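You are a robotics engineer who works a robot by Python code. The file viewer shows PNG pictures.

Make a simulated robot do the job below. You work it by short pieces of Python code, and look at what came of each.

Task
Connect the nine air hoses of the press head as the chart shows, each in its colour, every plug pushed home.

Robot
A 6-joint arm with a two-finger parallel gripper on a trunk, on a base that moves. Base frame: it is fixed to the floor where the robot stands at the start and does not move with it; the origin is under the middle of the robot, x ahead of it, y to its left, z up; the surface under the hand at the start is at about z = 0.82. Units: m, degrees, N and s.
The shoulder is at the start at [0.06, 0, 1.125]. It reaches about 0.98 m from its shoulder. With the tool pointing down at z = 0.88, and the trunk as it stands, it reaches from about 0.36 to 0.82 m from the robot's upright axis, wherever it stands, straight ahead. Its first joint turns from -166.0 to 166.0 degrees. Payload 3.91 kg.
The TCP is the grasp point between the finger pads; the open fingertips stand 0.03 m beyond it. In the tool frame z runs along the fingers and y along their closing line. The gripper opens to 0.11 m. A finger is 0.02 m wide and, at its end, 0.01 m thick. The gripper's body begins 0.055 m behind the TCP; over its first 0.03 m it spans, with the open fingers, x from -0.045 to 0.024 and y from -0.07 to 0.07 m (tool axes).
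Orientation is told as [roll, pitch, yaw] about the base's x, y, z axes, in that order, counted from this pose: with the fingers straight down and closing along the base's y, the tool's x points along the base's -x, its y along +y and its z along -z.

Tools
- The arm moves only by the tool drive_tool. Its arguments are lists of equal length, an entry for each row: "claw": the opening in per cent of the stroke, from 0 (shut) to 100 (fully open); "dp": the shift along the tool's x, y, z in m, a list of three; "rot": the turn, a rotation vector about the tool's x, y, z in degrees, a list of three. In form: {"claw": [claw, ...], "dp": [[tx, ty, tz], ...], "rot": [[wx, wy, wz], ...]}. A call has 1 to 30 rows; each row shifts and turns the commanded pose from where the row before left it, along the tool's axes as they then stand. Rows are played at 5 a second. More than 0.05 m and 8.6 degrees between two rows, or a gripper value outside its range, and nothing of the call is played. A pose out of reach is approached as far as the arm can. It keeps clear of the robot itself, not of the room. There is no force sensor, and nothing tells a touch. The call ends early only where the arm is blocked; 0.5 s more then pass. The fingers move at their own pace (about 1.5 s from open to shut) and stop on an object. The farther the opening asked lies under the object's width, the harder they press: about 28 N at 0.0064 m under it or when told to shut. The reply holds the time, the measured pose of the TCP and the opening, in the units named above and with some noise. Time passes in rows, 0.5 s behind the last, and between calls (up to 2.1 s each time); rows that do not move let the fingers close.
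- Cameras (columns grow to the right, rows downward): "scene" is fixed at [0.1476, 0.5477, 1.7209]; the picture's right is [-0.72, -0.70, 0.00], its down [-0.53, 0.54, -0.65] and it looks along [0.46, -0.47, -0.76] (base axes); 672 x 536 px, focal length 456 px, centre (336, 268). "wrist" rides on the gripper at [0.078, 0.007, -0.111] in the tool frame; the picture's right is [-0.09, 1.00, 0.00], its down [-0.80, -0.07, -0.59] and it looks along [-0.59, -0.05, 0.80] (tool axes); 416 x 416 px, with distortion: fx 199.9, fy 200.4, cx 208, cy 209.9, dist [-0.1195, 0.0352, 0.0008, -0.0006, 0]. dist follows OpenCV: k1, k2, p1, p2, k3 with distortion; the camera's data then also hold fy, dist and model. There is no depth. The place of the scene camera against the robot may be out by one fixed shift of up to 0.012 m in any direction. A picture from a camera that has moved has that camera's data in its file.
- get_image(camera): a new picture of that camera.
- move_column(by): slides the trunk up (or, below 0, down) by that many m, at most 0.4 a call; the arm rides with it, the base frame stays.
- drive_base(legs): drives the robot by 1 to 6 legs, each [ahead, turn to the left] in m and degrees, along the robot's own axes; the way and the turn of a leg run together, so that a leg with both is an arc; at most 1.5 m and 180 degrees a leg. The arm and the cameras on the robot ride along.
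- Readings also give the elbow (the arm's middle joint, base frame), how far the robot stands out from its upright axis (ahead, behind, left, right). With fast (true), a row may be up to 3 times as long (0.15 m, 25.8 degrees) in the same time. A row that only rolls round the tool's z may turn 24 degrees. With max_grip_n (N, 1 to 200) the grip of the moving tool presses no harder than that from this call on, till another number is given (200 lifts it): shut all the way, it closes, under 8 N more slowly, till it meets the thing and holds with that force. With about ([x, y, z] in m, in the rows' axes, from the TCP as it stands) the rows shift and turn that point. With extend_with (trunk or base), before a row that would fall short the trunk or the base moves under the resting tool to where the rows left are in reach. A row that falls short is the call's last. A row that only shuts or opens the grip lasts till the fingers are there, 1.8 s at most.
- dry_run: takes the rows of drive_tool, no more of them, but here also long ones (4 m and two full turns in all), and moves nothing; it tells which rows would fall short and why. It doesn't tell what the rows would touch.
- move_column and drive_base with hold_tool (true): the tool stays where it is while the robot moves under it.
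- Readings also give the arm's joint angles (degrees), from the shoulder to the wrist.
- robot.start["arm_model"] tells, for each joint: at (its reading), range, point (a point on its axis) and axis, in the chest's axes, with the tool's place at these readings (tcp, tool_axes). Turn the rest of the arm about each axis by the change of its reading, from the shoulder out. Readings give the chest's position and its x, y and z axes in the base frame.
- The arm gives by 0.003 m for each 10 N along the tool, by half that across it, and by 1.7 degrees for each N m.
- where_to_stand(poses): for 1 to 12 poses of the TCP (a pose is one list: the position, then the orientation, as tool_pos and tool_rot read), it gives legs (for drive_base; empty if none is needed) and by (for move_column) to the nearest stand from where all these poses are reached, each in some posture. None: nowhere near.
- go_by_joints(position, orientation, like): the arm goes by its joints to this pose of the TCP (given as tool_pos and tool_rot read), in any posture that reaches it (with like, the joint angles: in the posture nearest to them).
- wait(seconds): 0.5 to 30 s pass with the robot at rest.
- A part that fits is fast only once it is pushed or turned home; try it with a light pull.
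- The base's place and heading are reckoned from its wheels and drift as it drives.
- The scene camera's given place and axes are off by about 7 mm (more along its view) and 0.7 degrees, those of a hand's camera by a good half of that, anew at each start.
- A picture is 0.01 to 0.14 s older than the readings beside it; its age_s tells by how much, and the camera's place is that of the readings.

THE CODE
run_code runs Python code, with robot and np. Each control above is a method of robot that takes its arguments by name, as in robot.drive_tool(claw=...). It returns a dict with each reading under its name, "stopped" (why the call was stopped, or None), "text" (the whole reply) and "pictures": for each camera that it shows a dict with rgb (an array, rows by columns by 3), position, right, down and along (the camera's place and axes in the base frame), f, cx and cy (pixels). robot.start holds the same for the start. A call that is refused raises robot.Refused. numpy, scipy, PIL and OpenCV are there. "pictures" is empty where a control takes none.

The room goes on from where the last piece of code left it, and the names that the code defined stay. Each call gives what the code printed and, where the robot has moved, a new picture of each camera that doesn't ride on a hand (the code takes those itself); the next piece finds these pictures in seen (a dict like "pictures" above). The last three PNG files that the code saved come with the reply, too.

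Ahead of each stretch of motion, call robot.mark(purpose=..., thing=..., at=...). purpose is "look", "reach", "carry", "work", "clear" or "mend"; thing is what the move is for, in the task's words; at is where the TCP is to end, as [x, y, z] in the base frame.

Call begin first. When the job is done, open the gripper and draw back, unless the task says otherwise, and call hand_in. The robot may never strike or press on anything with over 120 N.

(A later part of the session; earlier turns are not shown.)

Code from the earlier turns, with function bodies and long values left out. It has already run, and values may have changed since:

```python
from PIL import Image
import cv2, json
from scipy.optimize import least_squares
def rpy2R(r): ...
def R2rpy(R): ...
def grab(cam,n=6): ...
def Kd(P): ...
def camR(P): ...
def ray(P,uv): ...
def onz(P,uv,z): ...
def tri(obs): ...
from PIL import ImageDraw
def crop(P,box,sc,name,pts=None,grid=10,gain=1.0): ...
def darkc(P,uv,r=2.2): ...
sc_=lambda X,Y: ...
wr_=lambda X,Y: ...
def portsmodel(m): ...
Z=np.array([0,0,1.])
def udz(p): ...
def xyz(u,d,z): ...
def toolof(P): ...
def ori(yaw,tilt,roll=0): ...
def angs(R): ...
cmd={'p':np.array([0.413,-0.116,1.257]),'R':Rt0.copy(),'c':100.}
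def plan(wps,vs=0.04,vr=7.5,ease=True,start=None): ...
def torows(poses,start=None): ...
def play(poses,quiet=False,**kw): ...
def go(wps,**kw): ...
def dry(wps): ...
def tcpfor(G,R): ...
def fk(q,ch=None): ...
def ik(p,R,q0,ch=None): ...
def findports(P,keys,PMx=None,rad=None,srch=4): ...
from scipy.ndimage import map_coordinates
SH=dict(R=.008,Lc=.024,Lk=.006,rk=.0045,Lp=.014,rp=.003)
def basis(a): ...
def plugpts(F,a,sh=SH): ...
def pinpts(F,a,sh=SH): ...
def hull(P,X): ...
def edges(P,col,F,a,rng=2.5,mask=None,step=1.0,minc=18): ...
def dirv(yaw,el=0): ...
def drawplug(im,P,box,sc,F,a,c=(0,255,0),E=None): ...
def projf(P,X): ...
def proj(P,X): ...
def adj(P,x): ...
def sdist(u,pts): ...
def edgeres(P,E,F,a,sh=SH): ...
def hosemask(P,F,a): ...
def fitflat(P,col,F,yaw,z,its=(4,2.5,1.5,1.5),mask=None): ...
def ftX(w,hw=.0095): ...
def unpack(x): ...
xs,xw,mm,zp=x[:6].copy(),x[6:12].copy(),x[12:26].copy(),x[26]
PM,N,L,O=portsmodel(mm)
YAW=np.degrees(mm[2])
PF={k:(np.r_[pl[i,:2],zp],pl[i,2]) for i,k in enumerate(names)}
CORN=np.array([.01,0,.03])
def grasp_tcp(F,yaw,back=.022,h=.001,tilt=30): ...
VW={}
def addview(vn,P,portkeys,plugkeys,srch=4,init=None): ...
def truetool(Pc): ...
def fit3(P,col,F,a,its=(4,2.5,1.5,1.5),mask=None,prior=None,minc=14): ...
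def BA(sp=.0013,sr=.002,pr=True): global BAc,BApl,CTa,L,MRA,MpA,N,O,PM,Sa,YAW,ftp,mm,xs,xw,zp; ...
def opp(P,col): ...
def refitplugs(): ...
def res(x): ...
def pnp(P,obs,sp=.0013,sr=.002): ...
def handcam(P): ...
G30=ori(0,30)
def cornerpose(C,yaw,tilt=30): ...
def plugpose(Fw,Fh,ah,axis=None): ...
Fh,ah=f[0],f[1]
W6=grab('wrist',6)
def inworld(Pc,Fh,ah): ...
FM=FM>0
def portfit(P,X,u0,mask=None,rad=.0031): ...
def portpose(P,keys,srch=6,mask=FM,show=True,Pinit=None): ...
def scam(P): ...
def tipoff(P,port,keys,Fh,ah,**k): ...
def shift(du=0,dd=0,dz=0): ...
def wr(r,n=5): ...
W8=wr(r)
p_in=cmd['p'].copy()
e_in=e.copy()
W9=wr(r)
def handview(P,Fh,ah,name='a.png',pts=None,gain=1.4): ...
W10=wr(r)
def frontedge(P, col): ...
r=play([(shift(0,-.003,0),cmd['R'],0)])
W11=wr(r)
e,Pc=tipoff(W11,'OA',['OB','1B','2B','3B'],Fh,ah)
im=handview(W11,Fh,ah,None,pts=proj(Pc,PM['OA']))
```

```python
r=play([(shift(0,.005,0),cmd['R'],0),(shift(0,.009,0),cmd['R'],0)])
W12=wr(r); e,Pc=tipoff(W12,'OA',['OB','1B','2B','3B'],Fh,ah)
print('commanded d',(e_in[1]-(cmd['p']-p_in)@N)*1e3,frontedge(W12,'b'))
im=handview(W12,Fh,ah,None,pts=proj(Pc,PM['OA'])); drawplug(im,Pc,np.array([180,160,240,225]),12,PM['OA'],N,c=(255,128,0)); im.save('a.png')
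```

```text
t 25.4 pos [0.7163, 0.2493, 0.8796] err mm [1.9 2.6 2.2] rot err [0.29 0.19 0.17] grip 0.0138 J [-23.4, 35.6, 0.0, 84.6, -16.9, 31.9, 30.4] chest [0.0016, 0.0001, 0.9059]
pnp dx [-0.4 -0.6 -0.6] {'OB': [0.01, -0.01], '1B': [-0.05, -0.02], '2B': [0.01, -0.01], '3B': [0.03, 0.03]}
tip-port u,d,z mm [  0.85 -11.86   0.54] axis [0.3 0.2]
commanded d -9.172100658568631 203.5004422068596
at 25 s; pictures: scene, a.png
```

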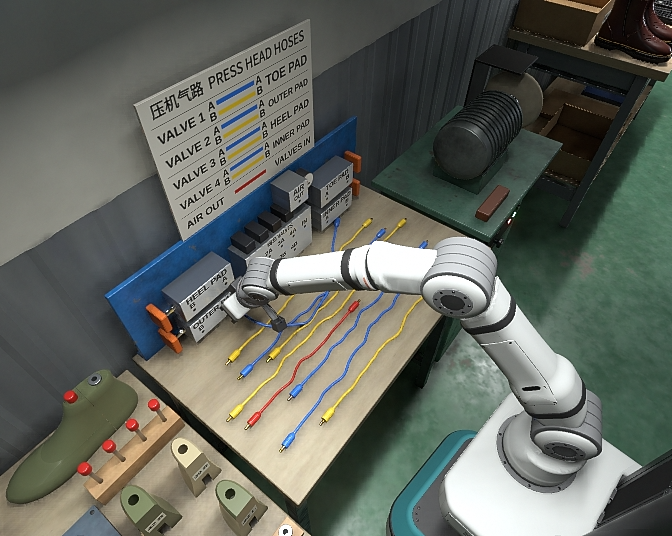

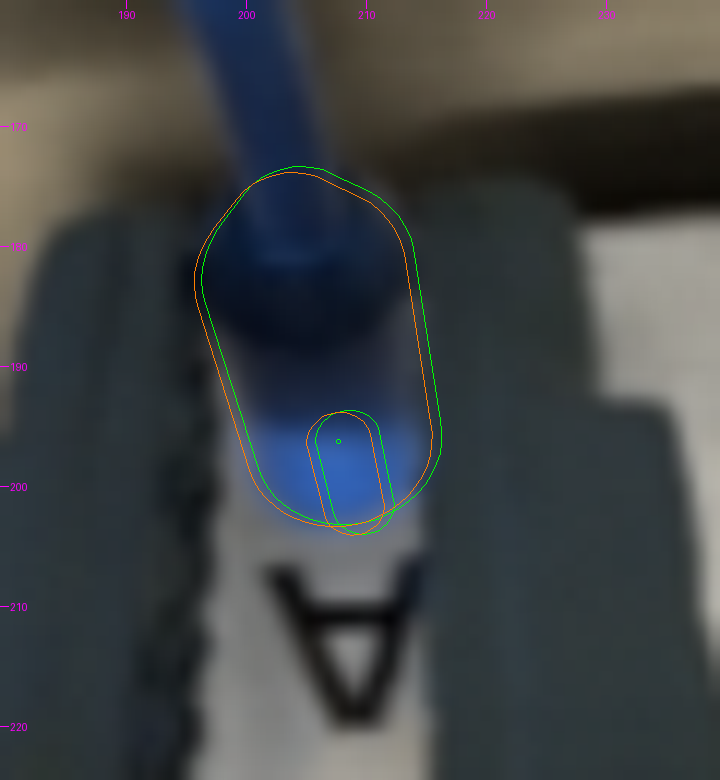

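```python
VW['W8']=dict(P=W8,ports=portpose(W8,['OB','1B','2B','3B'],show=False)['ob'],plugs={},sig=.12)
f=fitflat(Pc,'y',PF['y1L'][0],PF['y1L'][1],zp,its=(7,4,2.5,1.5,1.5)); print(udz(f[0]),np.degrees(f[1])-YAW,f[3],len(f[2]))
def resync(Pc,loaded=False):
    pt,Rt=truetool(Pc); print('resync',((pt-cmd['p'])*1e3).round(1),(angs(Rt)-angs(cmd['R'])).round(2)); cmd['p']=pt
Pf=portpose(W8,['OB','1B','2B','3B'],show=False); off=truetool(Pf)[0]-p_in; print('true-cmd in free air',off*1e3); cmd['p']=cmd['p']+off
Fy,yw=f[0],f[1]
g,R=grasp_tcp(Fy,yw,back=.022,h=.001); print(udz(g))
robot.mark(purpose="clear",thing="blue plug in OUTER PAD A",at=[float(v) for v in shift(0,.03,.04)])
r=play([(shift(0,-.002,0),cmd['R'],26)]+[(shift(0,-.002,0),cmd['R'],26)],quiet=True); print(r['grip_width'])
robot.mark(purpose="reach",thing="left plug of the yellow hose nearest the panel",at=[float(v) for v in g])
up=cmd['p']-cmd['R'][:,2]*.03+Z*.008
r=go([(up,cmd['R'],26),(*cornerpose(xyz(.21,.095,.885),YAW+45),26),(g+Z*.03-dirv(yw)*.006-N*.002,R,26)],vs=.03,vr=7.5)
W13=wr(r); t=toolof(W13); print(t[0],angs(t[1]),cmd['p'])
W13a=adj(W13,xw); box=np.array([0,0,416,260]); im=crop(W13,tuple(box),3.2,None,grid=20,pts=proj(W13a,np.array([PM[k] for k in('OB',)])))
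drawplug(im,W13a,box,3.2,Fy,dirv(yw)); drawplug(im,W13a,box,3.2,PM['OA'],N)
for k in('b2L','y3L','rL','y2L'): drawplug(im,W13a,box,3.2,PF[k][0],dirv(PF[k][1]))
im.save('a.png')
```

```text
[0.2764 0.0869 0.8263] 93.949909341433 0.43051879389874076 140
true-cmd in free air [-2.0276  1.6631  0.0151]
[0.2481 0.0849 0.8513]
0.0285
t 29.4 pos [0.6579, 0.3056, 0.8829] err mm [3.4 1.1 1.6] rot err [ 0.04  0.1  -0.09] grip 0.0285 J [-18.3, 41.9, 0.0, 72.3, 33.1, 65.2, -96.3] chest [0.0013, 0.0, 0.906]
[0.6561 0.3059 0.8826] [100.4936  29.9335  -0.053 ] [0.6545 0.3045 0.8813]
at 29 s; pictures: scene, a.png
```

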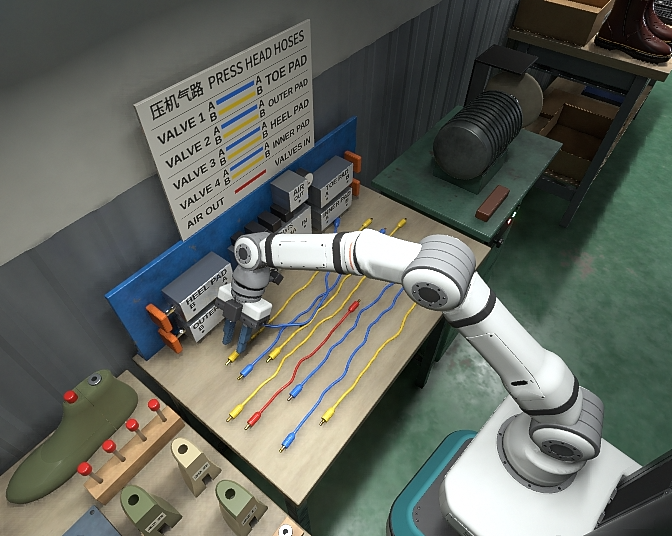

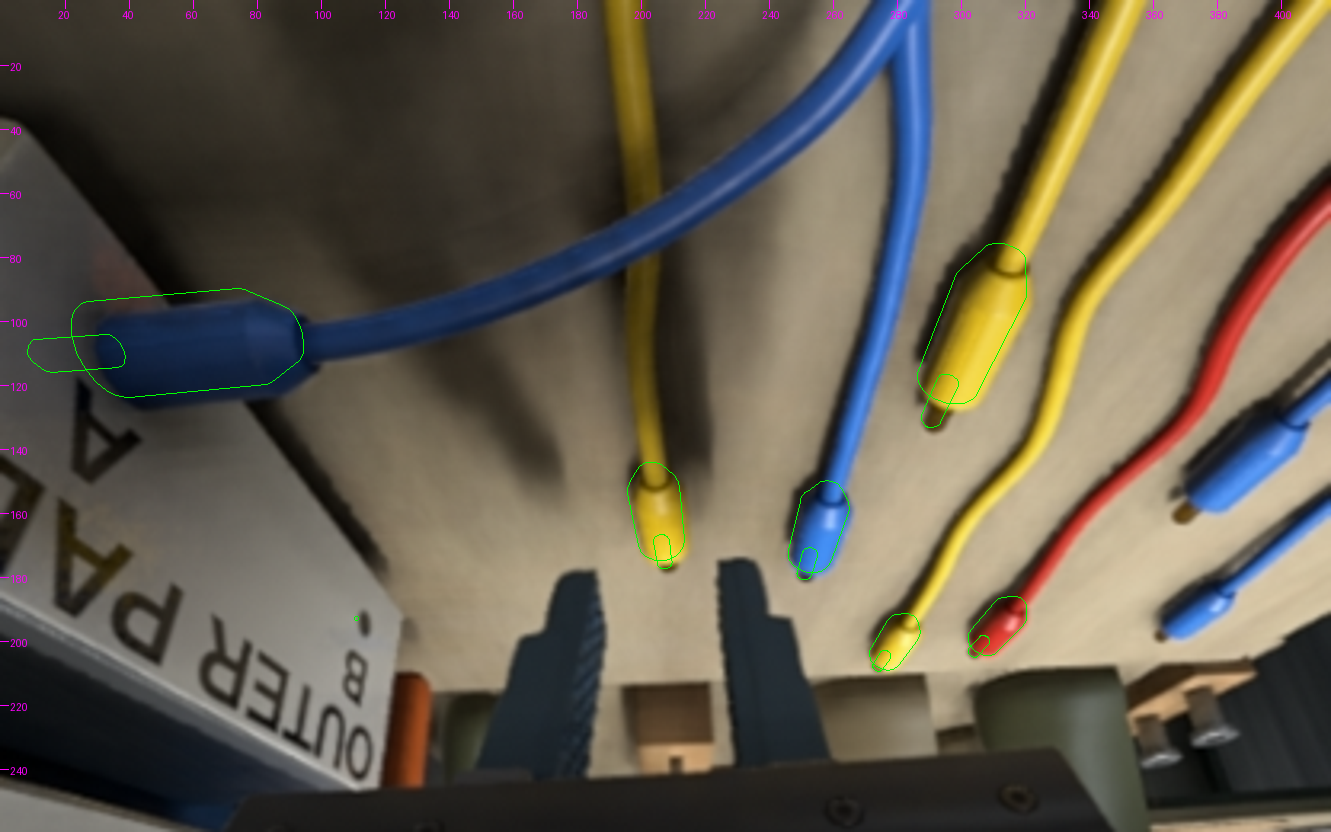

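```python
def landpose(P,plugs,ports=(),show=True,srch=6):
    Pa=adj(P,xw)
    for it in range(2):
        obs=[];nm=[]
        for k in plugs:
            f=fitflat(Pa,k[0],PF[k][0],PF[k][1],zp,its=(6,4,2.5,1.5) if it==0 else (2.5,1.5))
            if f is None: continue
            obs.append((PF[k][0]-dirv(PF[k][1])*.012,proj(Pa,f[0]-dirv(f[1])*.012),.5)); nm.append(k)
        if it==1 and ports:
            ob=portpose(P,ports,srch=3,mask=None,show=False,Pinit=Pa)['ob']
            for k in ob: obs.append((PM[k],ob[k],.2)); nm.append(k)
        Pa=pnp(P,obs,sp=.0016)
    if show: print('pnp dx',(Pa['dx']*1e3).round(1),{k:e.round(2).tolist() for k,e in zip(nm,Pa['res'])})
    Pa['obs']=dict(zip(nm,[o[1] for o in obs])); return Pa
Pc=landpose(W13,['b2L','y2L','y3L','rL','b3L','b4L'],['OB'])
f3=fit3(Pc,'b',PM['OA'],N,its=(6,4,2.5,1.5)); print('OA plug',(udz(f3[0])-udz(PM['OA']))*1e3,f3[1]@L,f3[1][2],f3[3])
f=fitflat(Pc,'y',Fy,yw,zp,its=(4,2.5,1.5,1.5)); print(udz(f[0]),np.degrees(f[1])-YAW,f[3],len(f[2]))
pt,Rt=truetool(Pc); print((pt-cmd['p'])*1e3,angs(Rt)-angs(cmd['R']))
box=np.array([0,70,120,140]); im=crop(W13,tuple(box),10,None,gain=2); drawplug(im,Pc,box,10,PM['OA'],N,E=f3[2]); im.save('a.png')
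box=np.array([180,130,280,190]); im=crop(W13,tuple(box),12,None); drawplug(im,Pc,box,12,f[0],dirv(f[1]),E=f[2]);drawplug(im,Pc,box,12,PF['b2L'][0],dirv(PF['b2L'][1])); im.save('b.png')
```

```text
pnp dx [ 1.9 -2.3 -0.4] {'b2L': [0.09, 0.37], 'y2L': [-0.37, -0.07], 'y3L': [-0.15, 0.6], 'rL': [-0.3, 0.22], 'b3L': [0.51, -0.63], 'b4L': [-0.06, -0.13], 'OB': [0.02, -0.03]}
OA plug [-1.2322  2.2829  1.4225] 0.06144294667788407 -0.054721780921812596 0.5204054439395815
[0.2762 0.0867 0.8263] 93.97911505233873 0.4378455039149525 67
[ 3.3901 -0.9154  0.9531] [ 0.0298 -0.0481 -0.077 ]
at 29 s; pictures: a.png, b.png
```

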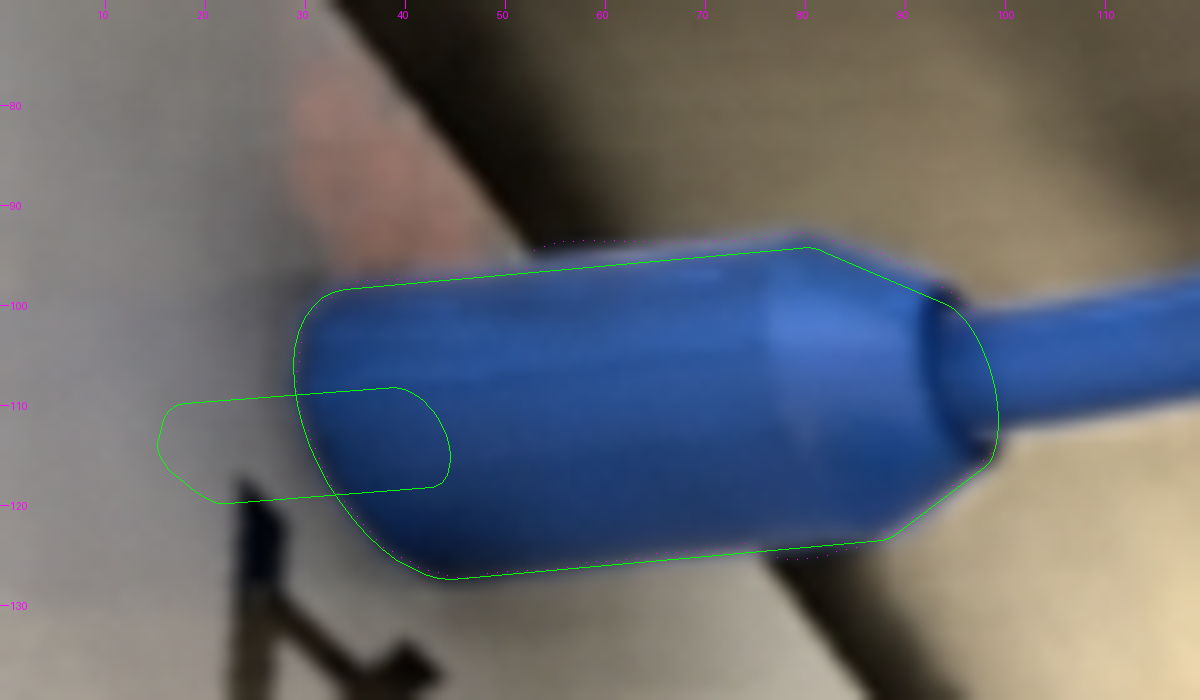

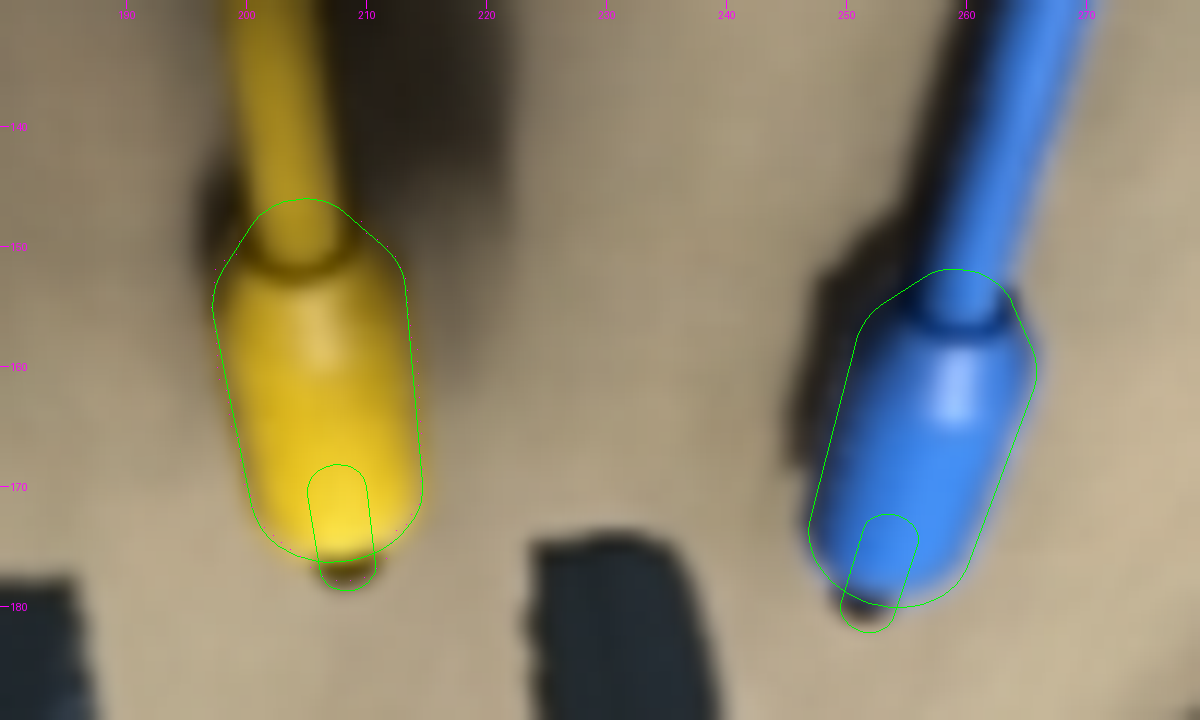

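```python
cmd['p']=pt
Fy,yw=f[0],f[1]; g,R=grasp_tcp(Fy,yw,back=.022,h=.001)
r=play([(g+Z*.016-dirv(yw)*.001,R,26),(g+Z*.005,R,26),(g,R,24),(g,R,0)])
W14=wr(r); Pc=landpose(W14,['b2L','y2L','y3L','rL','b3L','b4L'],['OB']); pt,Rt=truetool(Pc); print((pt-cmd['p'])*1e3,angs(Rt)-angs(cmd['R']))
Cn=pt+Rt@CORN; Rg=Rt@G30.T; Fh0=Rg.T@(Fy-Cn); ah0=Rg.T@dirv(yw); print('by the table pose',Fh0,ah0)
def fithand(P,col,Fh0,ah0,sz=.0003,se=.02,sx=.05):
    H=handcam(P); el0=np.arcsin(ah0[2]); z0=Fh0[2]-np.sin(el0)*.015
    f=fit3(H,col,np.array([Fh0[0],0.0003,Fh0[2]]),np.array([1,0,ah0[2]]),its=(3,2,1.5,1.5),mask=lambda p:p[0]<213.5 and p[0]>198,
      prior=lambda x:[(x[2]-np.sin(x[4])*.015-z0)/sz,(x[4]-el0)/se,(x[1]-np.sin(x[3])*(x[0]-.004))/.0003,x[3]/.04,(x[0]-Fh0[0])/sx])
    print('in hand F mm',(f[0]*1e3).round(2),'yaw,el',np.degrees([np.arctan2(f[1][1],f[1][0]),np.arcsin(f[1][2])]).round(1),'res',round(f[3],2),len(f[2])); return f
f=fithand(W14,'y',Fh0,ah0)
im=handview(W14,f[0],f[1],None,gain=1.3); drawplug(im,handcam(W14),np.array([180,160,240,225]),12,Fh0,ah0,c=(255,128,0),E=f[2]); im.save('a.png')
```

```text
t 30.8 pos [0.6549, 0.3118, 0.8518] err mm [-0.7  1.3  0.5] rot err [-0.04  0.1   0.  ] grip 0.0133 J [-18.9, 43.7, 0.0, 74.1, 34.1, 62.0, -97.9] chest [0.0013, -0.0001, 0.906]
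pnp dx [ 1.7 -0.6 -0.3] {'b2L': [0.03, 0.17], 'y2L': [-0.54, 0.67], 'y3L': [0.19, -0.8], 'rL': [-0.39, 0.29], 'b3L': [0.82, -0.51], 'b4L': [-0.12, -0.2], 'OB': [-0.01, -0.02]}
[ 0.2761 -0.2804 -0.0105] [ 0.0361 -0.0969  0.0883]
by the table pose [0.0224 0.0002 0.0061] [ 1.     -0.0006  0.0017]
in hand F mm [19.69  0.43  7.23] yaw,el [1.6 4.4] res 0.64 32
at 31 s; pictures: scene, a.png
```

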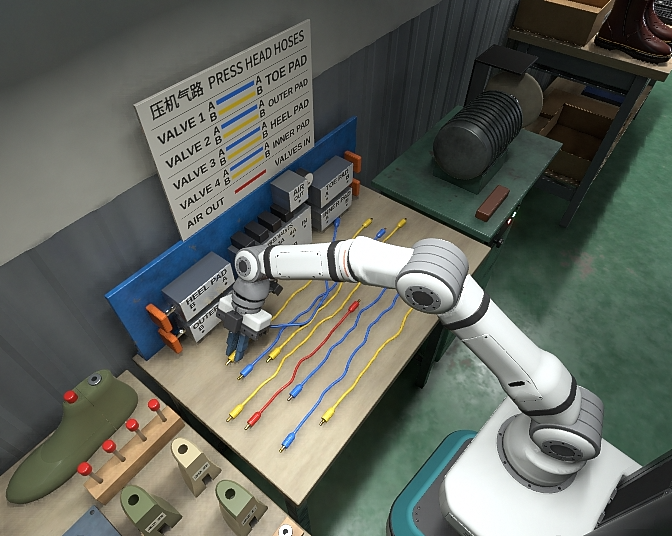

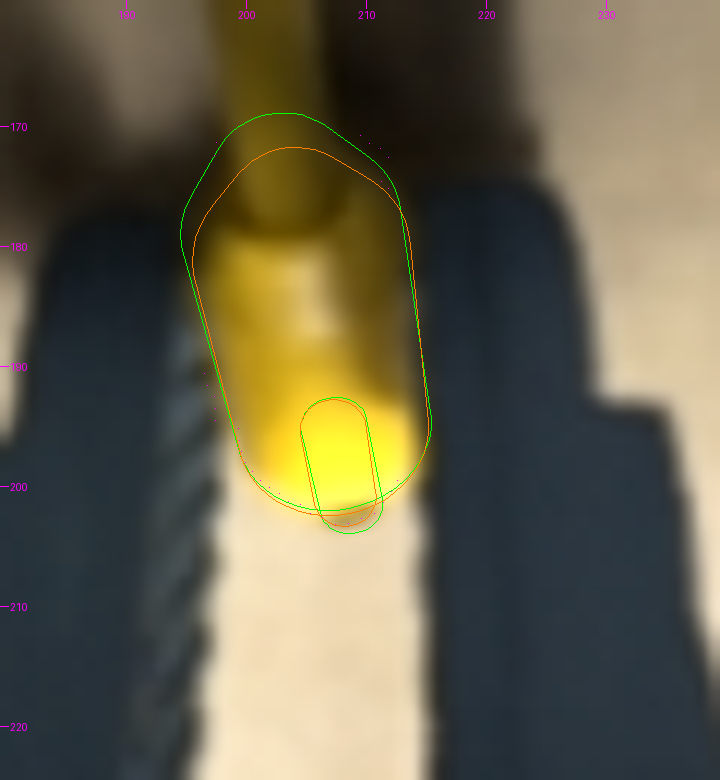

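```python
cmd['p']=pt; Fh,ah=Fh0,ah0
pe,Re=plugpose(PM['OB']-N*(.013+.012),Fh,ah)
robot.mark(purpose="carry",thing="yellow hose plug to OUTER PAD B",at=[float(v) for v in plugpose(PM['OB'],Fh,ah)[0]])
ps_=plan([(*cornerpose(xyz(.262,.088,.852),YAW+84),0),(*cornerpose(xyz(.272,.082,.864),YAW+42),0),(pe,Re,0)],vs=.025,vr=7.5)
r=play(ps_+[ps_[-1]])
W15=wr(r); e,Pc=tipoff(W15,'OB',['OB','1B','2B','3B'],Fh,ah)
box=np.array([0,0,416,260]); crop(W15,tuple(box),3.2,'a.png',grid=20,pts=proj(Pc,np.array([PM[k] for k in('OB','1B','2B')])))
handview(W15,Fh,ah,'b.png',pts=proj(Pc,PM['OB']),gain=1.3)
```

```text
t 34.2 pos [0.6825, 0.3388, 0.876] err mm [-1.5  2.6 -0.7] rot err [-0.05  0.2   0.26] grip 0.0134 J [-32.1, 37.2, 0.0, 82.0, -21.8, 35.0, 40.7] chest [0.0013, 0.0, 0.906]
pnp dx [-0.1 -0.  -0.4] {'OB': [-0.0, -0.01], '1B': [-0.01, -0.04], '2B': [0.01, 0.05]}
tip-port u,d,z mm [ 3.69 15.12 -0.73] axis [0.  0.2]
at 34 s; pictures: scene, a.png, b.png
```

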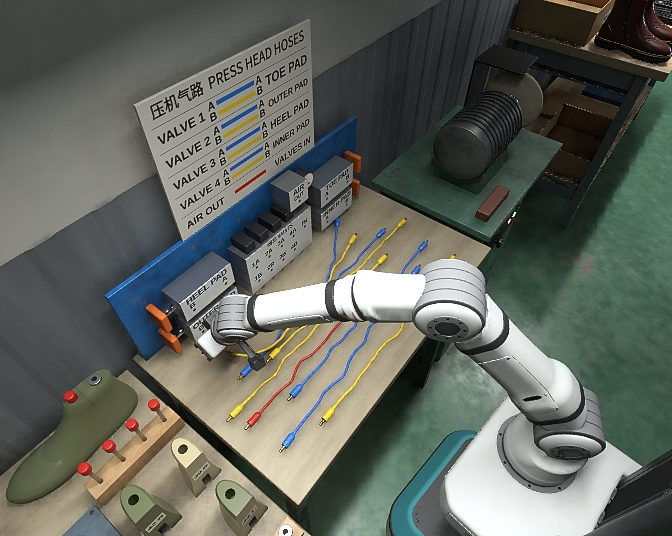

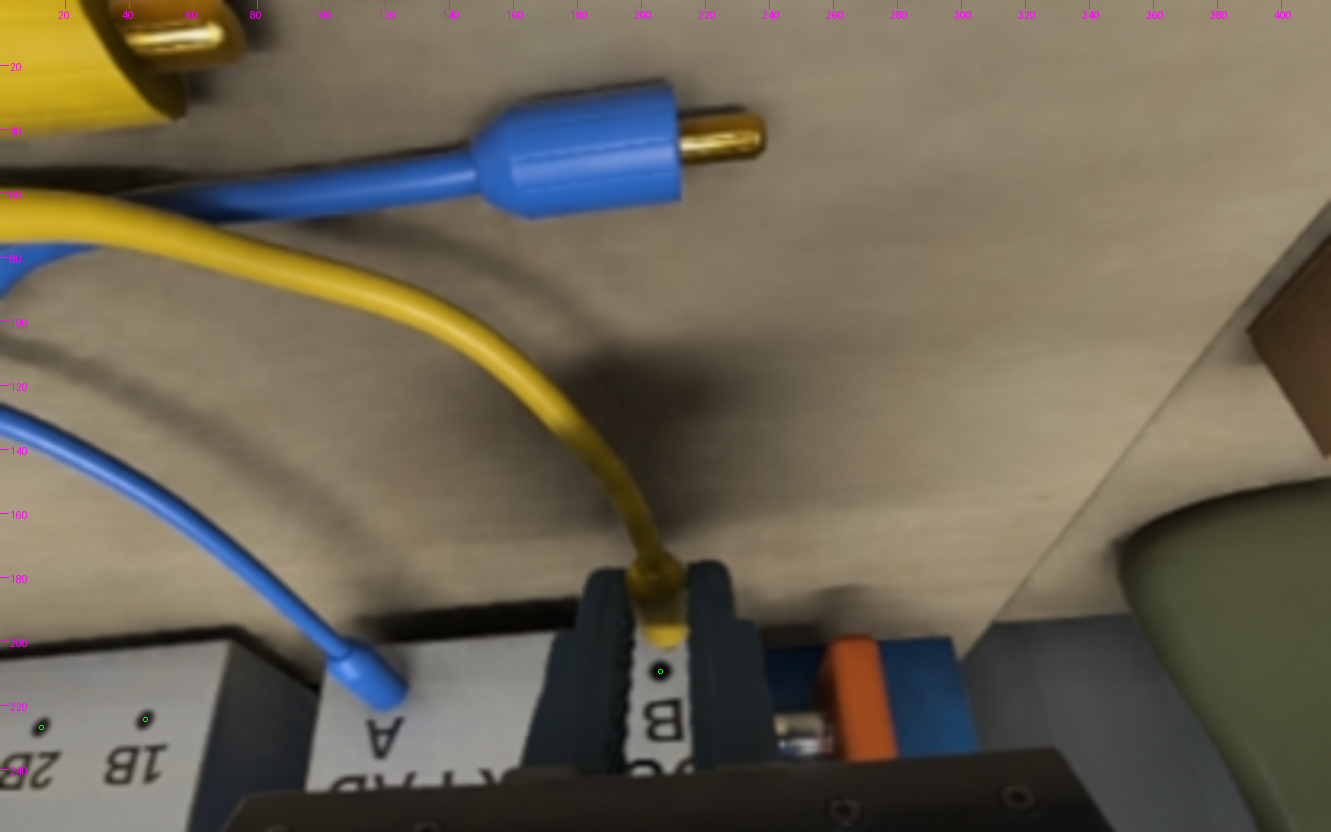

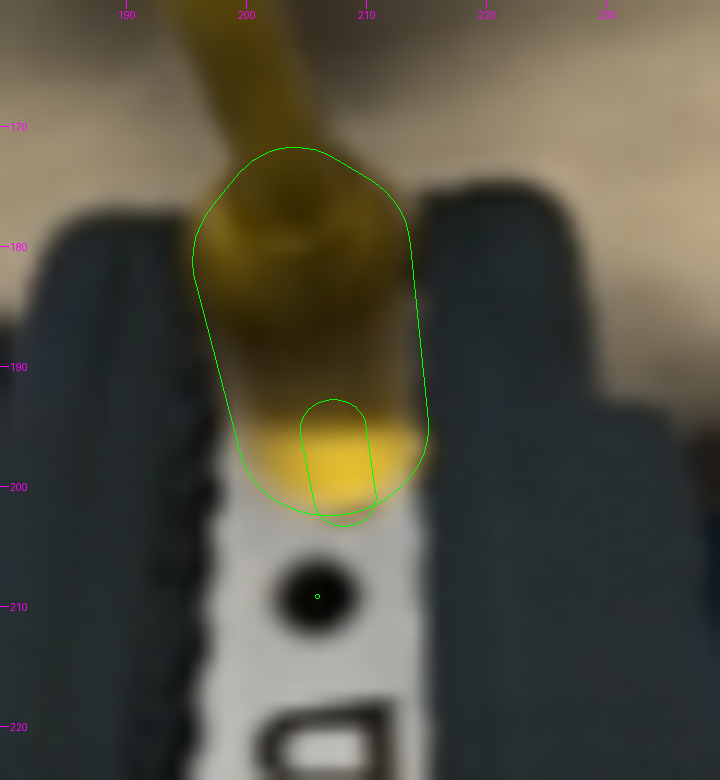

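```python
def approach(e,port,keys,Fh,ah,dstop=.002):
    c=cmd['c']; a=shift(-e[0],-(e[1]-dstop)*.6,-e[2]); b=shift(-e[0],-(e[1]-dstop),-e[2])
    r=play([(a,cmd['R'],c),(b,cmd['R'],c),(b,cmd['R'],c)],quiet=True); P=wr(r); e,Pc=tipoff(P,port,keys,Fh,ah); return e,Pc,P
def push(e,port,keys,Fh,ah,over=.0045,Pc0=None):
    robot.mark(purpose="work",thing="push the plug home in port "+NAME[port],at=[float(v) for v in shift(0,-(e[1]+.013),0)])
    ST['free_off']=truetool(Pc0)[0]-cmd['p']; p0=cmd['p'].copy(); T=e[1]+.013+over; ST['p0']=p0; ST['e0']=e.copy()
    r=play([(shift(-e[0],-dd,-e[2]),cmd['R'],0) for dd in (max(e[1]-.001,0),e[1]+.003,e[1]+.008,e[1]+.013,T)],quiet=True)
    P=wr(r); e2,Pc=tipoff(P,port,keys,Fh,ah); print('pushed: commanded d',round((e[1]-T)*1e3,1),'measured',round(e2[1]*1e3,1),'grip',r['grip_width'],'chest',r['chest position']); return e2,Pc,P
def pull(e,port,keys,Fh,ah,amt=.0025):
    dc=ST['e0'][1]-(cmd['p']-ST['p0'])@N; T=e[1]+amt-dc
    r=play([(shift(0,T*.6,0),cmd['R'],0),(shift(0,T,0),cmd['R'],0)],quiet=True)
    P=wr(r); e2,Pc=tipoff(P,port,keys,Fh,ah); print('pulled: commanded d',round((dc+T)*1e3,1),'measured',round(e2[1]*1e3,1),'grip',r['grip_width'],'chest',r['chest position']); return e2,Pc,P
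ST={}
NAME={'OA':'OUTER PAD A','OB':'OUTER PAD B','HA':'HEEL PAD A','HB':'HEEL PAD B','IA':'INNER PAD A','IB':'INNER PAD B','TA':'TOE PAD A','TB':'TOE PAD B','IN':'VALVES IN','AIR':'AIR OUT',**{f'{i}{c}':f'VALVE {i} {c}' for i in range(1,5) for c in 'AB'}}
def seatview(P,Pc,port,Fh,ah,gain=1.3):
    im=handview(P,Fh,ah,None,gain=gain); drawplug(im,Pc,np.array([180,160,240,225]),12,PM[port],N,c=(255,128,0)); return im
def side(ims,name):
    im=Image.new('RGB',(sum(i.width for i in ims),max(i.height for i in ims))); x=0
    for i in ims: im.paste(i,(x,0)); x+=i.width
    im.save(name)
VW['W15']=dict(P=W15,ports=Pc['ob'],plugs={},sig=.12)
keys=['1B','2B']
e,Pc,P=approach(e,'OB',['OB']+keys,Fh,ah); ims=[handview(P,Fh,ah,None,pts=proj(Pc,PM['OB']),gain=1.3)]
if np.hypot(e[0],e[2])<.0018:
    e,Pc,P=push(e,'OB',keys,Fh,ah,Pc0=Pc); ims.append(seatview(P,Pc,'OB',Fh,ah))
side(ims,'a.png')
```

```text
pnp dx [ 0.6  0.3 -1.4] {'OB': [-0.01, -0.01], '1B': [0.01, 0.01]}
tip-port u,d,z mm [-0.8   2.21 -0.16] axis [0.  0.2]
pnp dx [ 0.   0.3 -0.5] {'1B': [0.0, -0.0]}
tip-port u,d,z mm [  0.2  -13.23   0.26] axis [ 0.1 -0.6]
pushed: commanded d -17.5 measured -13.2 grip 0.0133 chest [-0.0018, 0.0007, 0.9061]
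at 37 s; pictures: scene, a.png
```

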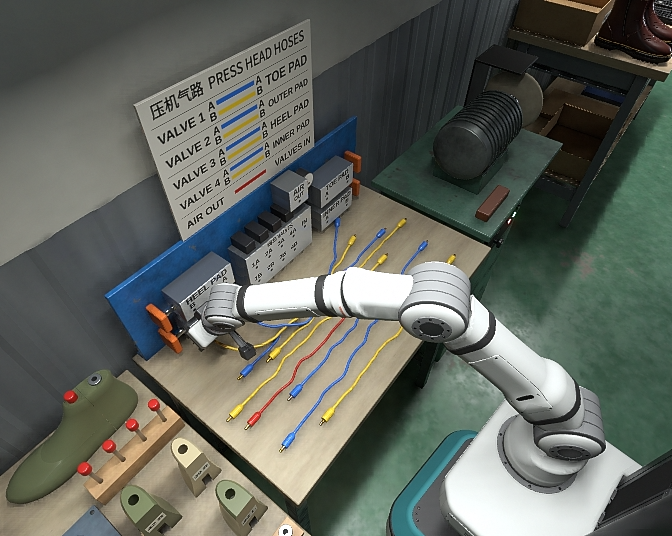

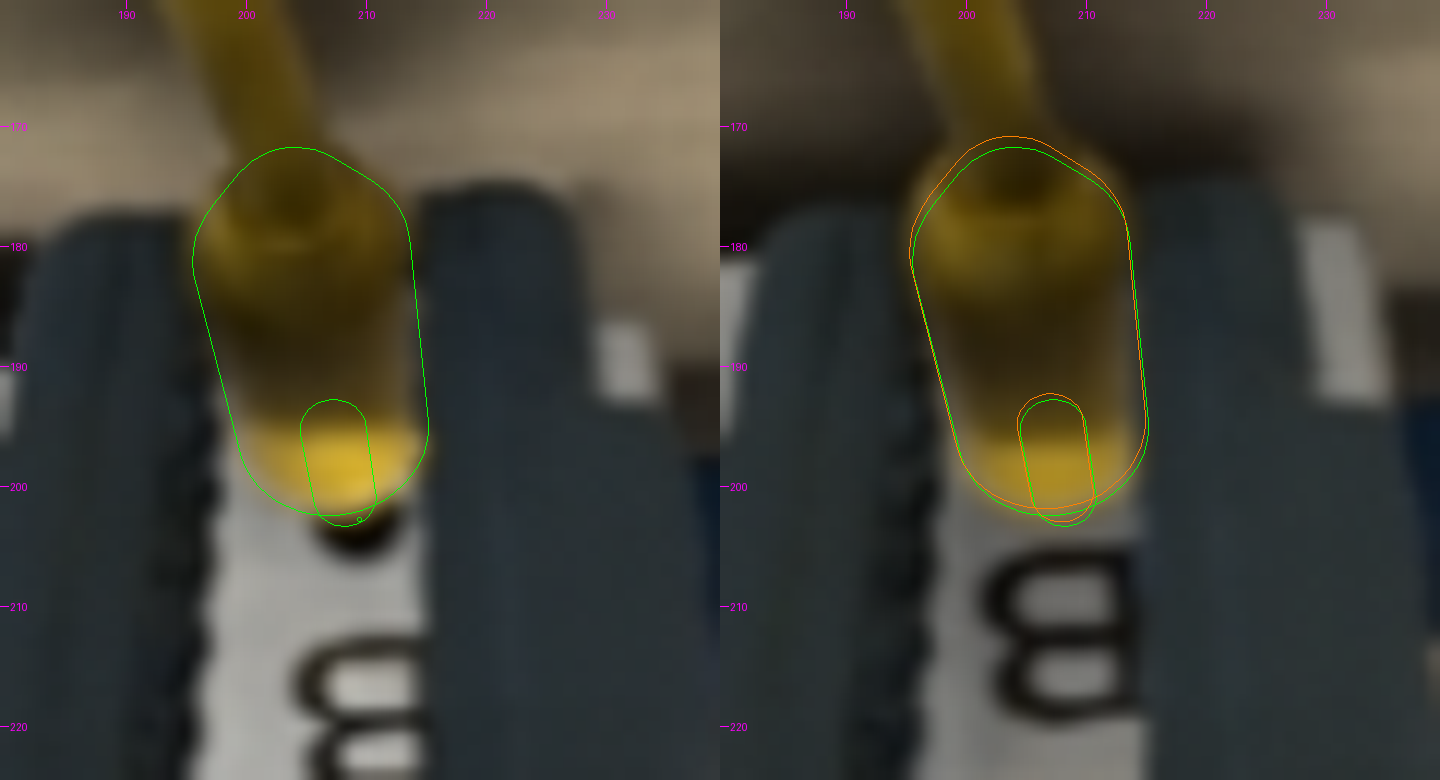

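```python
W16,Pc16=P,Pc
def hp(P,fm):
    a=P['rgb']; sat=((np.ptp(a,axis=2)/(a.max(2)+10)>.30)&(a.max(2)>45))
    sat=cv2.morphologyEx(sat.astype(np.uint8),cv2.MORPH_OPEN,np.ones((3,3))); m=(cv2.dilate(sat,np.ones((7,7)))>0)|fm
    v=(~m).astype(np.float32); g=a.mean(2).astype(np.float32); B=lambda x,s:cv2.GaussianBlur(x,(0,0),s)
    bg=cv2.morphologyEx(np.where(m,0,g).astype(np.float32),cv2.MORPH_CLOSE,np.ones((9,9))); bg=B(bg*v,2)/(B(v,2)+1e-3)
    return B(g/(bg+3)*v,.7)/(B(v,.7)+1e-3),cv2.erode(v,np.ones((3,3)))
FMh=FM.copy(); FMh[168:204,194:218]=True
def track(Pref,P,init=None,show=True,extra=()):
    hr,vr=hp(Pref,FMh); hn,vn=hp(P,FMh); uu,zz=np.meshgrid(np.arange(-.017,.0171,.0008),np.arange(-.005,.027,.0008))
    X=np.vstack([PM[k]+uu.reshape(-1,1)*L+zz.reshape(-1,1)*Z for k in PM]); lab=np.repeat(np.arange(len(PM)),uu.size)
    smp=lambda g,u:map_coordinates(g,[u[:,1],u[:,0]],order=1,mode='constant')
    dx=Pref.get('dx',np.zeros(3)) if init is None else init; x=np.r_[camR(P).T@dx,0,0,0]; x0=x.copy()
    ur=proj(Pref,X); ins=lambda u:(u[:,0]>4)&(u[:,0]<411)&(u[:,1]>4)&(u[:,1]<411)
    for it in range(3):
        un=proj(adj(adj(P,x),xw),X); ok=(smp(vr,ur)>.99)&(smp(vn,un)>.99)&ins(ur)&ins(un); Xo=X[ok]; t=smp(hr,ur[ok])
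        o=least_squares(lambda x:np.r_[(smp(hn,proj(adj(adj(P,x),xw),Xo))-t)/.15,(x[:3]-x0[:3])/.0012,x[3:]/.0015],x,x_scale=.001,diff_step=None,loss='soft_l1',f_scale=.6,jac='3-point'); x=o.x
    Pc=adj(adj(P,x),xw); Pc['dx']=camR(P)@x[:3]; Pc['ob']={}
    if show: print('track dx',(Pc['dx']*1e3).round(1),'rms',round(np.std(o.fun[:-6])*.15,3),{k:int((lab[ok]==i).sum()) for i,k in enumerate(PM) if (lab[ok]==i).any()})
    return Pc
def tipof(Pc,port,Fh,ah):
    Fw,aw=inworld(Pc,Fh,ah); e=udz(Fw+aw*SH['Lp'])-udz(PM[port]); print('tip-port u,d,z mm',(e*1e3).round(2),'axis',np.degrees([aw@L,aw[2]]).round(1)); return e
# test on the first insertion
R6=portpose(W6,['OA','OB','1B','2B','3B'],show=False); Fh1,ah1=np.array([0.0253,0.0011,0.0055]),dirv(np.radians(1.657))
for Pp in (W8,W11,W12): tipof(track(R6,Pp),'OA',Fh1,ah1)
R15=portpose(W15,['OB','1B','2B'],show=False); Pc=track(R15,W16); e=tipof(Pc,'OB',Fh,ah)
seatview(W16,Pc,'OB',Fh,ah,1.6).save('a.png')
```

```text
track dx [-1.1  0.  -2. ] rms 0.02 {'1B': 1441, '2B': 1433, '3B': 1450, '4B': 1157, 'OA': 312, 'OB': 1720}
tip-port u,d,z mm [0.54 0.86 0.24] axis [0.1 0.1]
track dx [-0.3  0.3 -1.7] rms 0.024 {'1B': 1441, '2B': 1433, '3B': 1450, '4B': 415, 'OA': 162, 'OB': 1720}
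tip-port u,d,z mm [  0.87 -11.87   0.46] axis [ 0.2 -0.7]
track dx [-0.6 -0.7 -0.8] rms 0.024 {'1B': 1441, '2B': 1433, '3B': 1450, '4B': 409, 'OA': 166, 'OB': 1720}
tip-port u,d,z mm [  0.89 -11.81   0.62] axis [0.3 0.4]
track dx [-0.4 -0.3 -0.8] rms 0.03 {'1B': 1507, 'OA': 942, 'OB': 230}
tip-port u,d,z mm [  0.12 -12.79  -0.  ] axis [ 0.3 -0.6]
at 37 s; pictures: a.png
```

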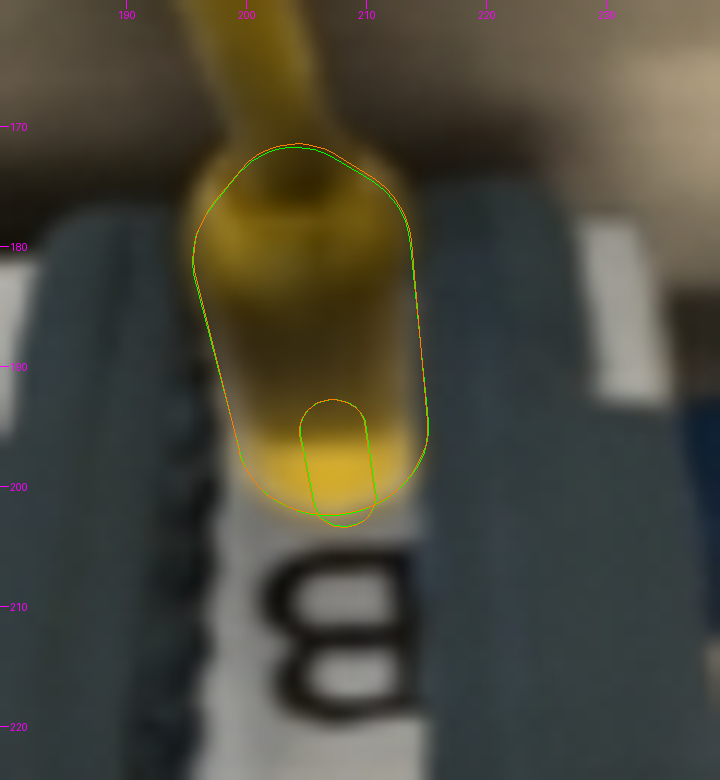

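```python
def drawring(im,P,box,sc,F,a,c):
    d=ImageDraw.Draw(im); a,e1,e2=basis(a); th=np.linspace(0,np.pi,20); cc=np.outer(np.cos(th),e1)+np.outer(np.sin(th),e2)
    for s,rr in((.030,.0036),(.024,.007)): d.line([tuple(v) for v in (proj(P,F-a*s+cc*rr)+.5-box[:2])*sc],fill=c)
BX=np.array([188,163,226,215])
def seatview(P,Pc,port,Fh,ah,gain=1.5,home=True):
    im=crop(P,tuple(BX),12,None,grid=10,gain=gain)
    if home: drawplug(im,Pc,BX,12,PM[port],N,c=(255,128,0)); drawring(im,Pc,BX,12,PM[port],N,(255,128,0))
    else:
        H=handcam(P); drawplug(im,H,BX,12,Fh,ah); drawring(im,H,BX,12,Fh,ah,(0,255,0))
        if Pc is not None: u=(proj(Pc,PM[port])+.5-BX[:2])*12; ImageDraw.Draw(im).ellipse([u[0]-3,u[1]-3,u[0]+3,u[1]+3],outline=(255,0,0))
    return im
ims=[seatview(W11,track(R6,W11,show=False),'OA',Fh1,ah1,2.2),seatview(W16,Pc,'OB',Fh,ah,1.8)]
def pull(e,port,Fh,ah,ref,amt=.0025):
    dc=ST['e0'][1]-(cmd['p']-ST['p0'])@N; T=e[1]+amt-dc
    r=play([(shift(0,T*.6,0),cmd['R'],0),(shift(0,T,0),cmd['R'],0)],quiet=True)
    P=wr(r); Pc=track(ref,P); e2=tipof(Pc,port,Fh,ah); print('pulled: commanded d',round((dc+T)*1e3,1),'measured',round(e2[1]*1e3,1),'grip',r['grip_width'],'chest',r['chest position']); return e2,Pc,P
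e,Pc,P=pull(e,'OB',Fh,ah,R15); ims.append(seatview(P,Pc,'OB',Fh,ah,1.8)); side(ims,'a.png')
```

```text
track dx [-1.   1.  -0.8] rms 0.028 {'1B': 1510, 'OA': 949, 'OB': 217}
tip-port u,d,z mm [  0.07 -12.64   0.16] axis [0.3 0.3]
pulled: commanded d -10.3 measured -12.6 grip 0.0134 chest [-0.0002, 0.0007, 0.9064]
at 38 s; pictures: scene, a.png
```

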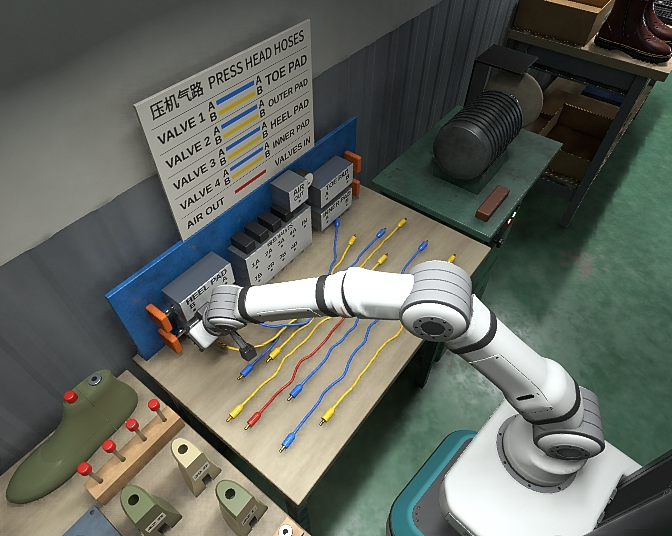

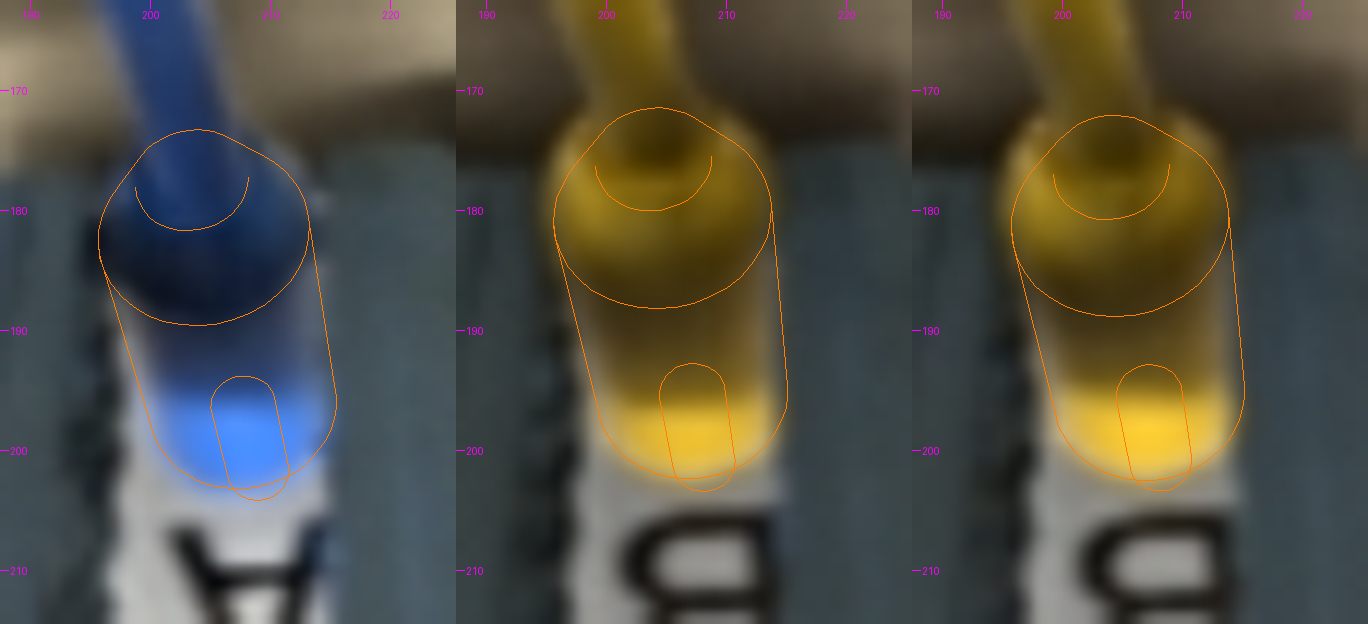

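```python
def release(op=26):
    r=play([(shift(0,-.0023,0),cmd['R'],op)]*2,quiet=True); return r
robot.mark(purpose="clear",thing="yellow plug in OUTER PAD B",at=[float(v) for v in shift(0,.03,.04)])
r=release(); P=wr(r)
FMo=FM.copy(); FMo[168:250,152:262]=True
FMs=FMh; FMh=FMo; Pc=track(R15,P); FMh=FMs; e=tipof(Pc,'OB',Fh,ah)
f3=fit3(Pc,'y',PM['OB'],N,its=(3,2,1.5)); print('plug',(udz(f3[0])-udz(PM['OB']))*1e3,np.degrees([f3[1]@L,f3[1][2]]),f3[3])
seatview(P,Pc,'OB',Fh,ah,1.5).save('a.png'); W17,Pc17=P,Pc
crop(P,(0,0,416,260),3.2,'b.png',grid=20)
```

```text
track dx [-0.2  0.6 -1.8] rms 0.02 {'1B': 1522, '2B': 7, 'OA': 943}
tip-port u,d,z mm [ -1.97 -13.56  -0.44] axis [0.1 0.2]
plug [-0.7842 -8.9748 -3.3857] [1.31  7.913] 0.5506664809909851
at 38 s; pictures: scene, a.png, b.png
```

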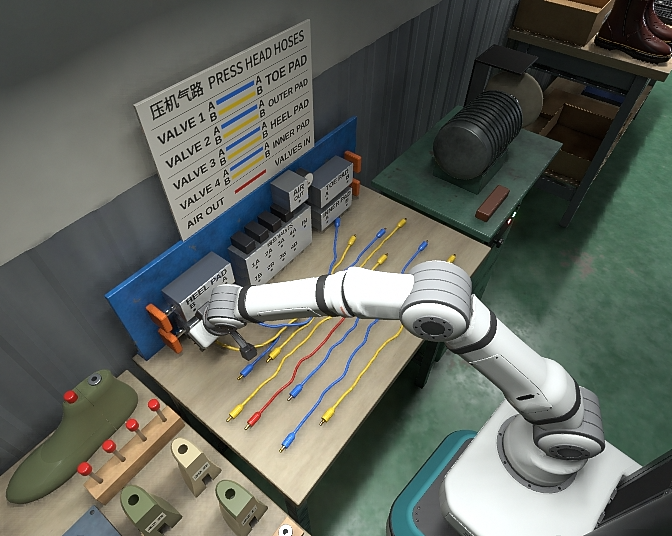

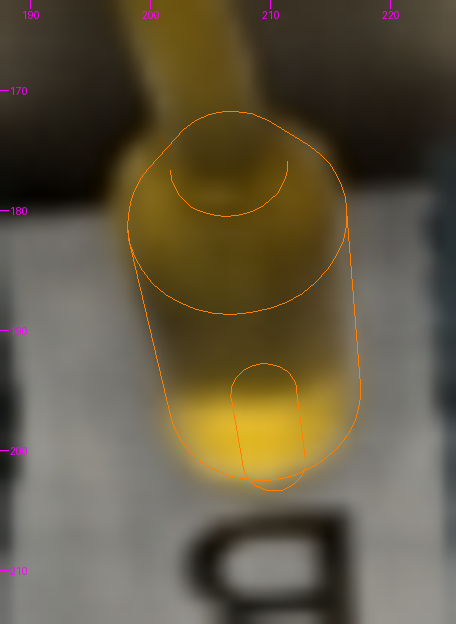

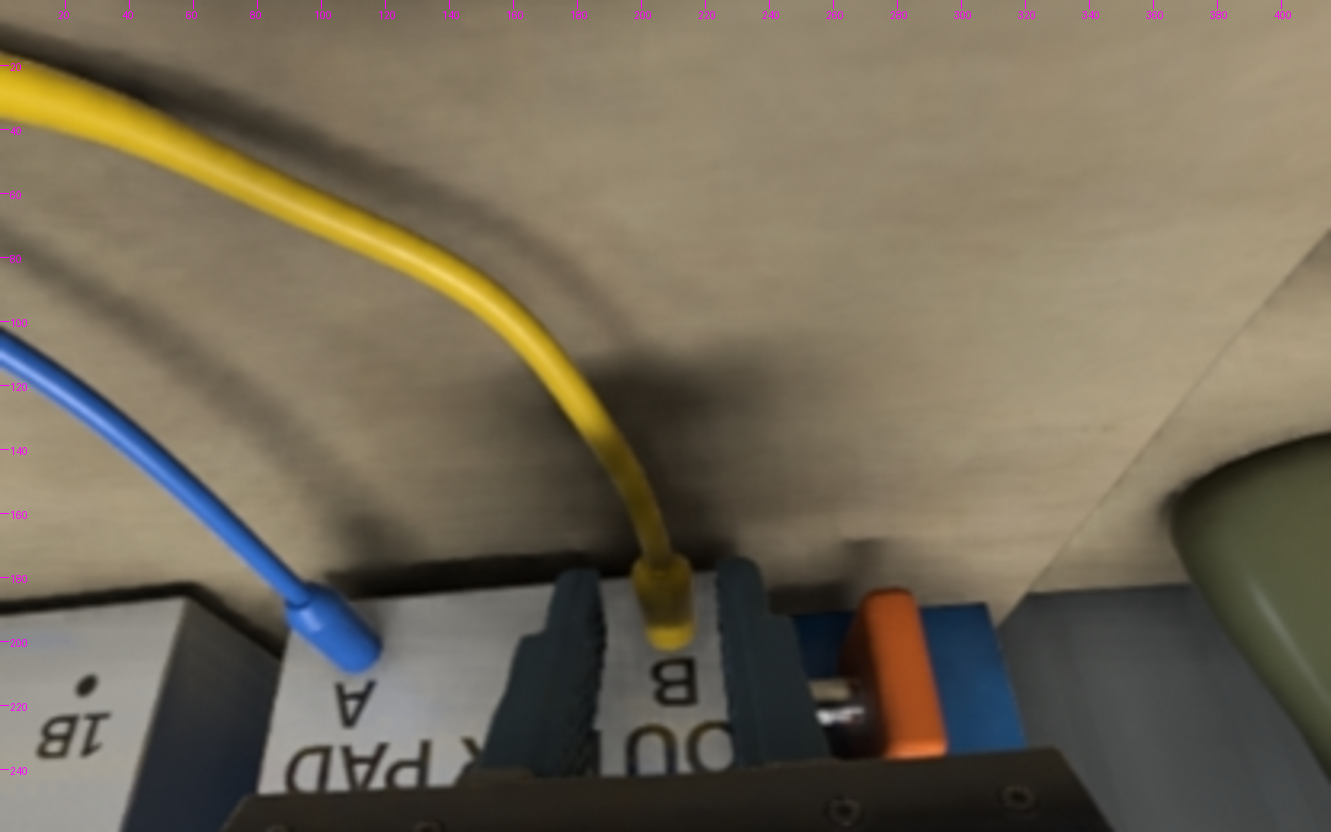

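```python
f=fitflat(R15,'b',PF['b2L'][0],PF['b2L'][1],zp,its=(7,4,2.5,1.5,1.5)); print(udz(PF['b2L'][0]),udz(f[0]),np.degrees(f[1])-YAW,f[3],len(f[2]))
f3=fit3(R15,'b',f[0],dirv(f[1]),its=(2,1.5)); print(udz(f3[0]),f3[1][2],f3[3])
cmd['p']=truetool(Pc17)[0]
Fy,yw=f[0],f[1]; g,R=grasp_tcp(Fy,yw,back=.022,h=.001)
robot.mark(purpose="reach",thing="left plug of the second blue hose",at=[float(v) for v in g])
up=cmd['p']-cmd['R'][:,2]*.03+Z*.008
ps_=plan([(up,cmd['R'],26),(*cornerpose(xyz(.272,.10,.885),YAW+45),26),(g+Z*.032+dirv(yw)*.004,R,26)],vs=.03,vr=7.5); r=play(ps_)
W18=wr(r); Pc=landpose(W18,['y2L','y3L','rL','b3L','b4L'])
box=np.array([0,0,416,260]); im=crop(W18,tuple(box),3.2,None,grid=20)
drawplug(im,Pc,box,3.2,Fy,dirv(yw)); drawplug(im,Pc,box,3.2,PM['OA'],N);drawplug(im,Pc,box,3.2,PM['OB'],N); im.save('a.png')
u=proj(Pc,PM['OB']-N*.012).astype(int); box=np.array([u[0]-35,u[1]-25,u[0]+35,u[1]+25]); im=crop(W18,tuple(box),14,None,gain=1.5); drawplug(im,Pc,box,14,PM['OB'],N); im.save('b.png')
```

```text
[0.2859 0.1339 0.8263] [0.2861 0.1334 0.8263] 89.92081290541364 0.35524484584100646 172
[0.2855 0.1355 0.8309] 0.14500719491854347 0.30036434532656553
t 41.6 pos [0.606, 0.3176, 0.8829] err mm [ 0.3 -1.1 -0.4] rot err [-0.14  0.4  -0.09] grip 0.0284 J [-21.1, 34.6, 0.0, 85.4, 35.6, 57.1, -94.4] chest [0.0005, -0.0005, 0.9052]
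pnp dx [ 0.5 -1.2  0.6] {'y2L': [-0.24, 1.13], 'y3L': [-0.32, 0.5], 'rL': [-0.17, 0.06], 'b3L': [0.67, -1.44], 'b4L': [0.03, -0.48]}
at 42 s; pictures: scene, a.png, b.png
```

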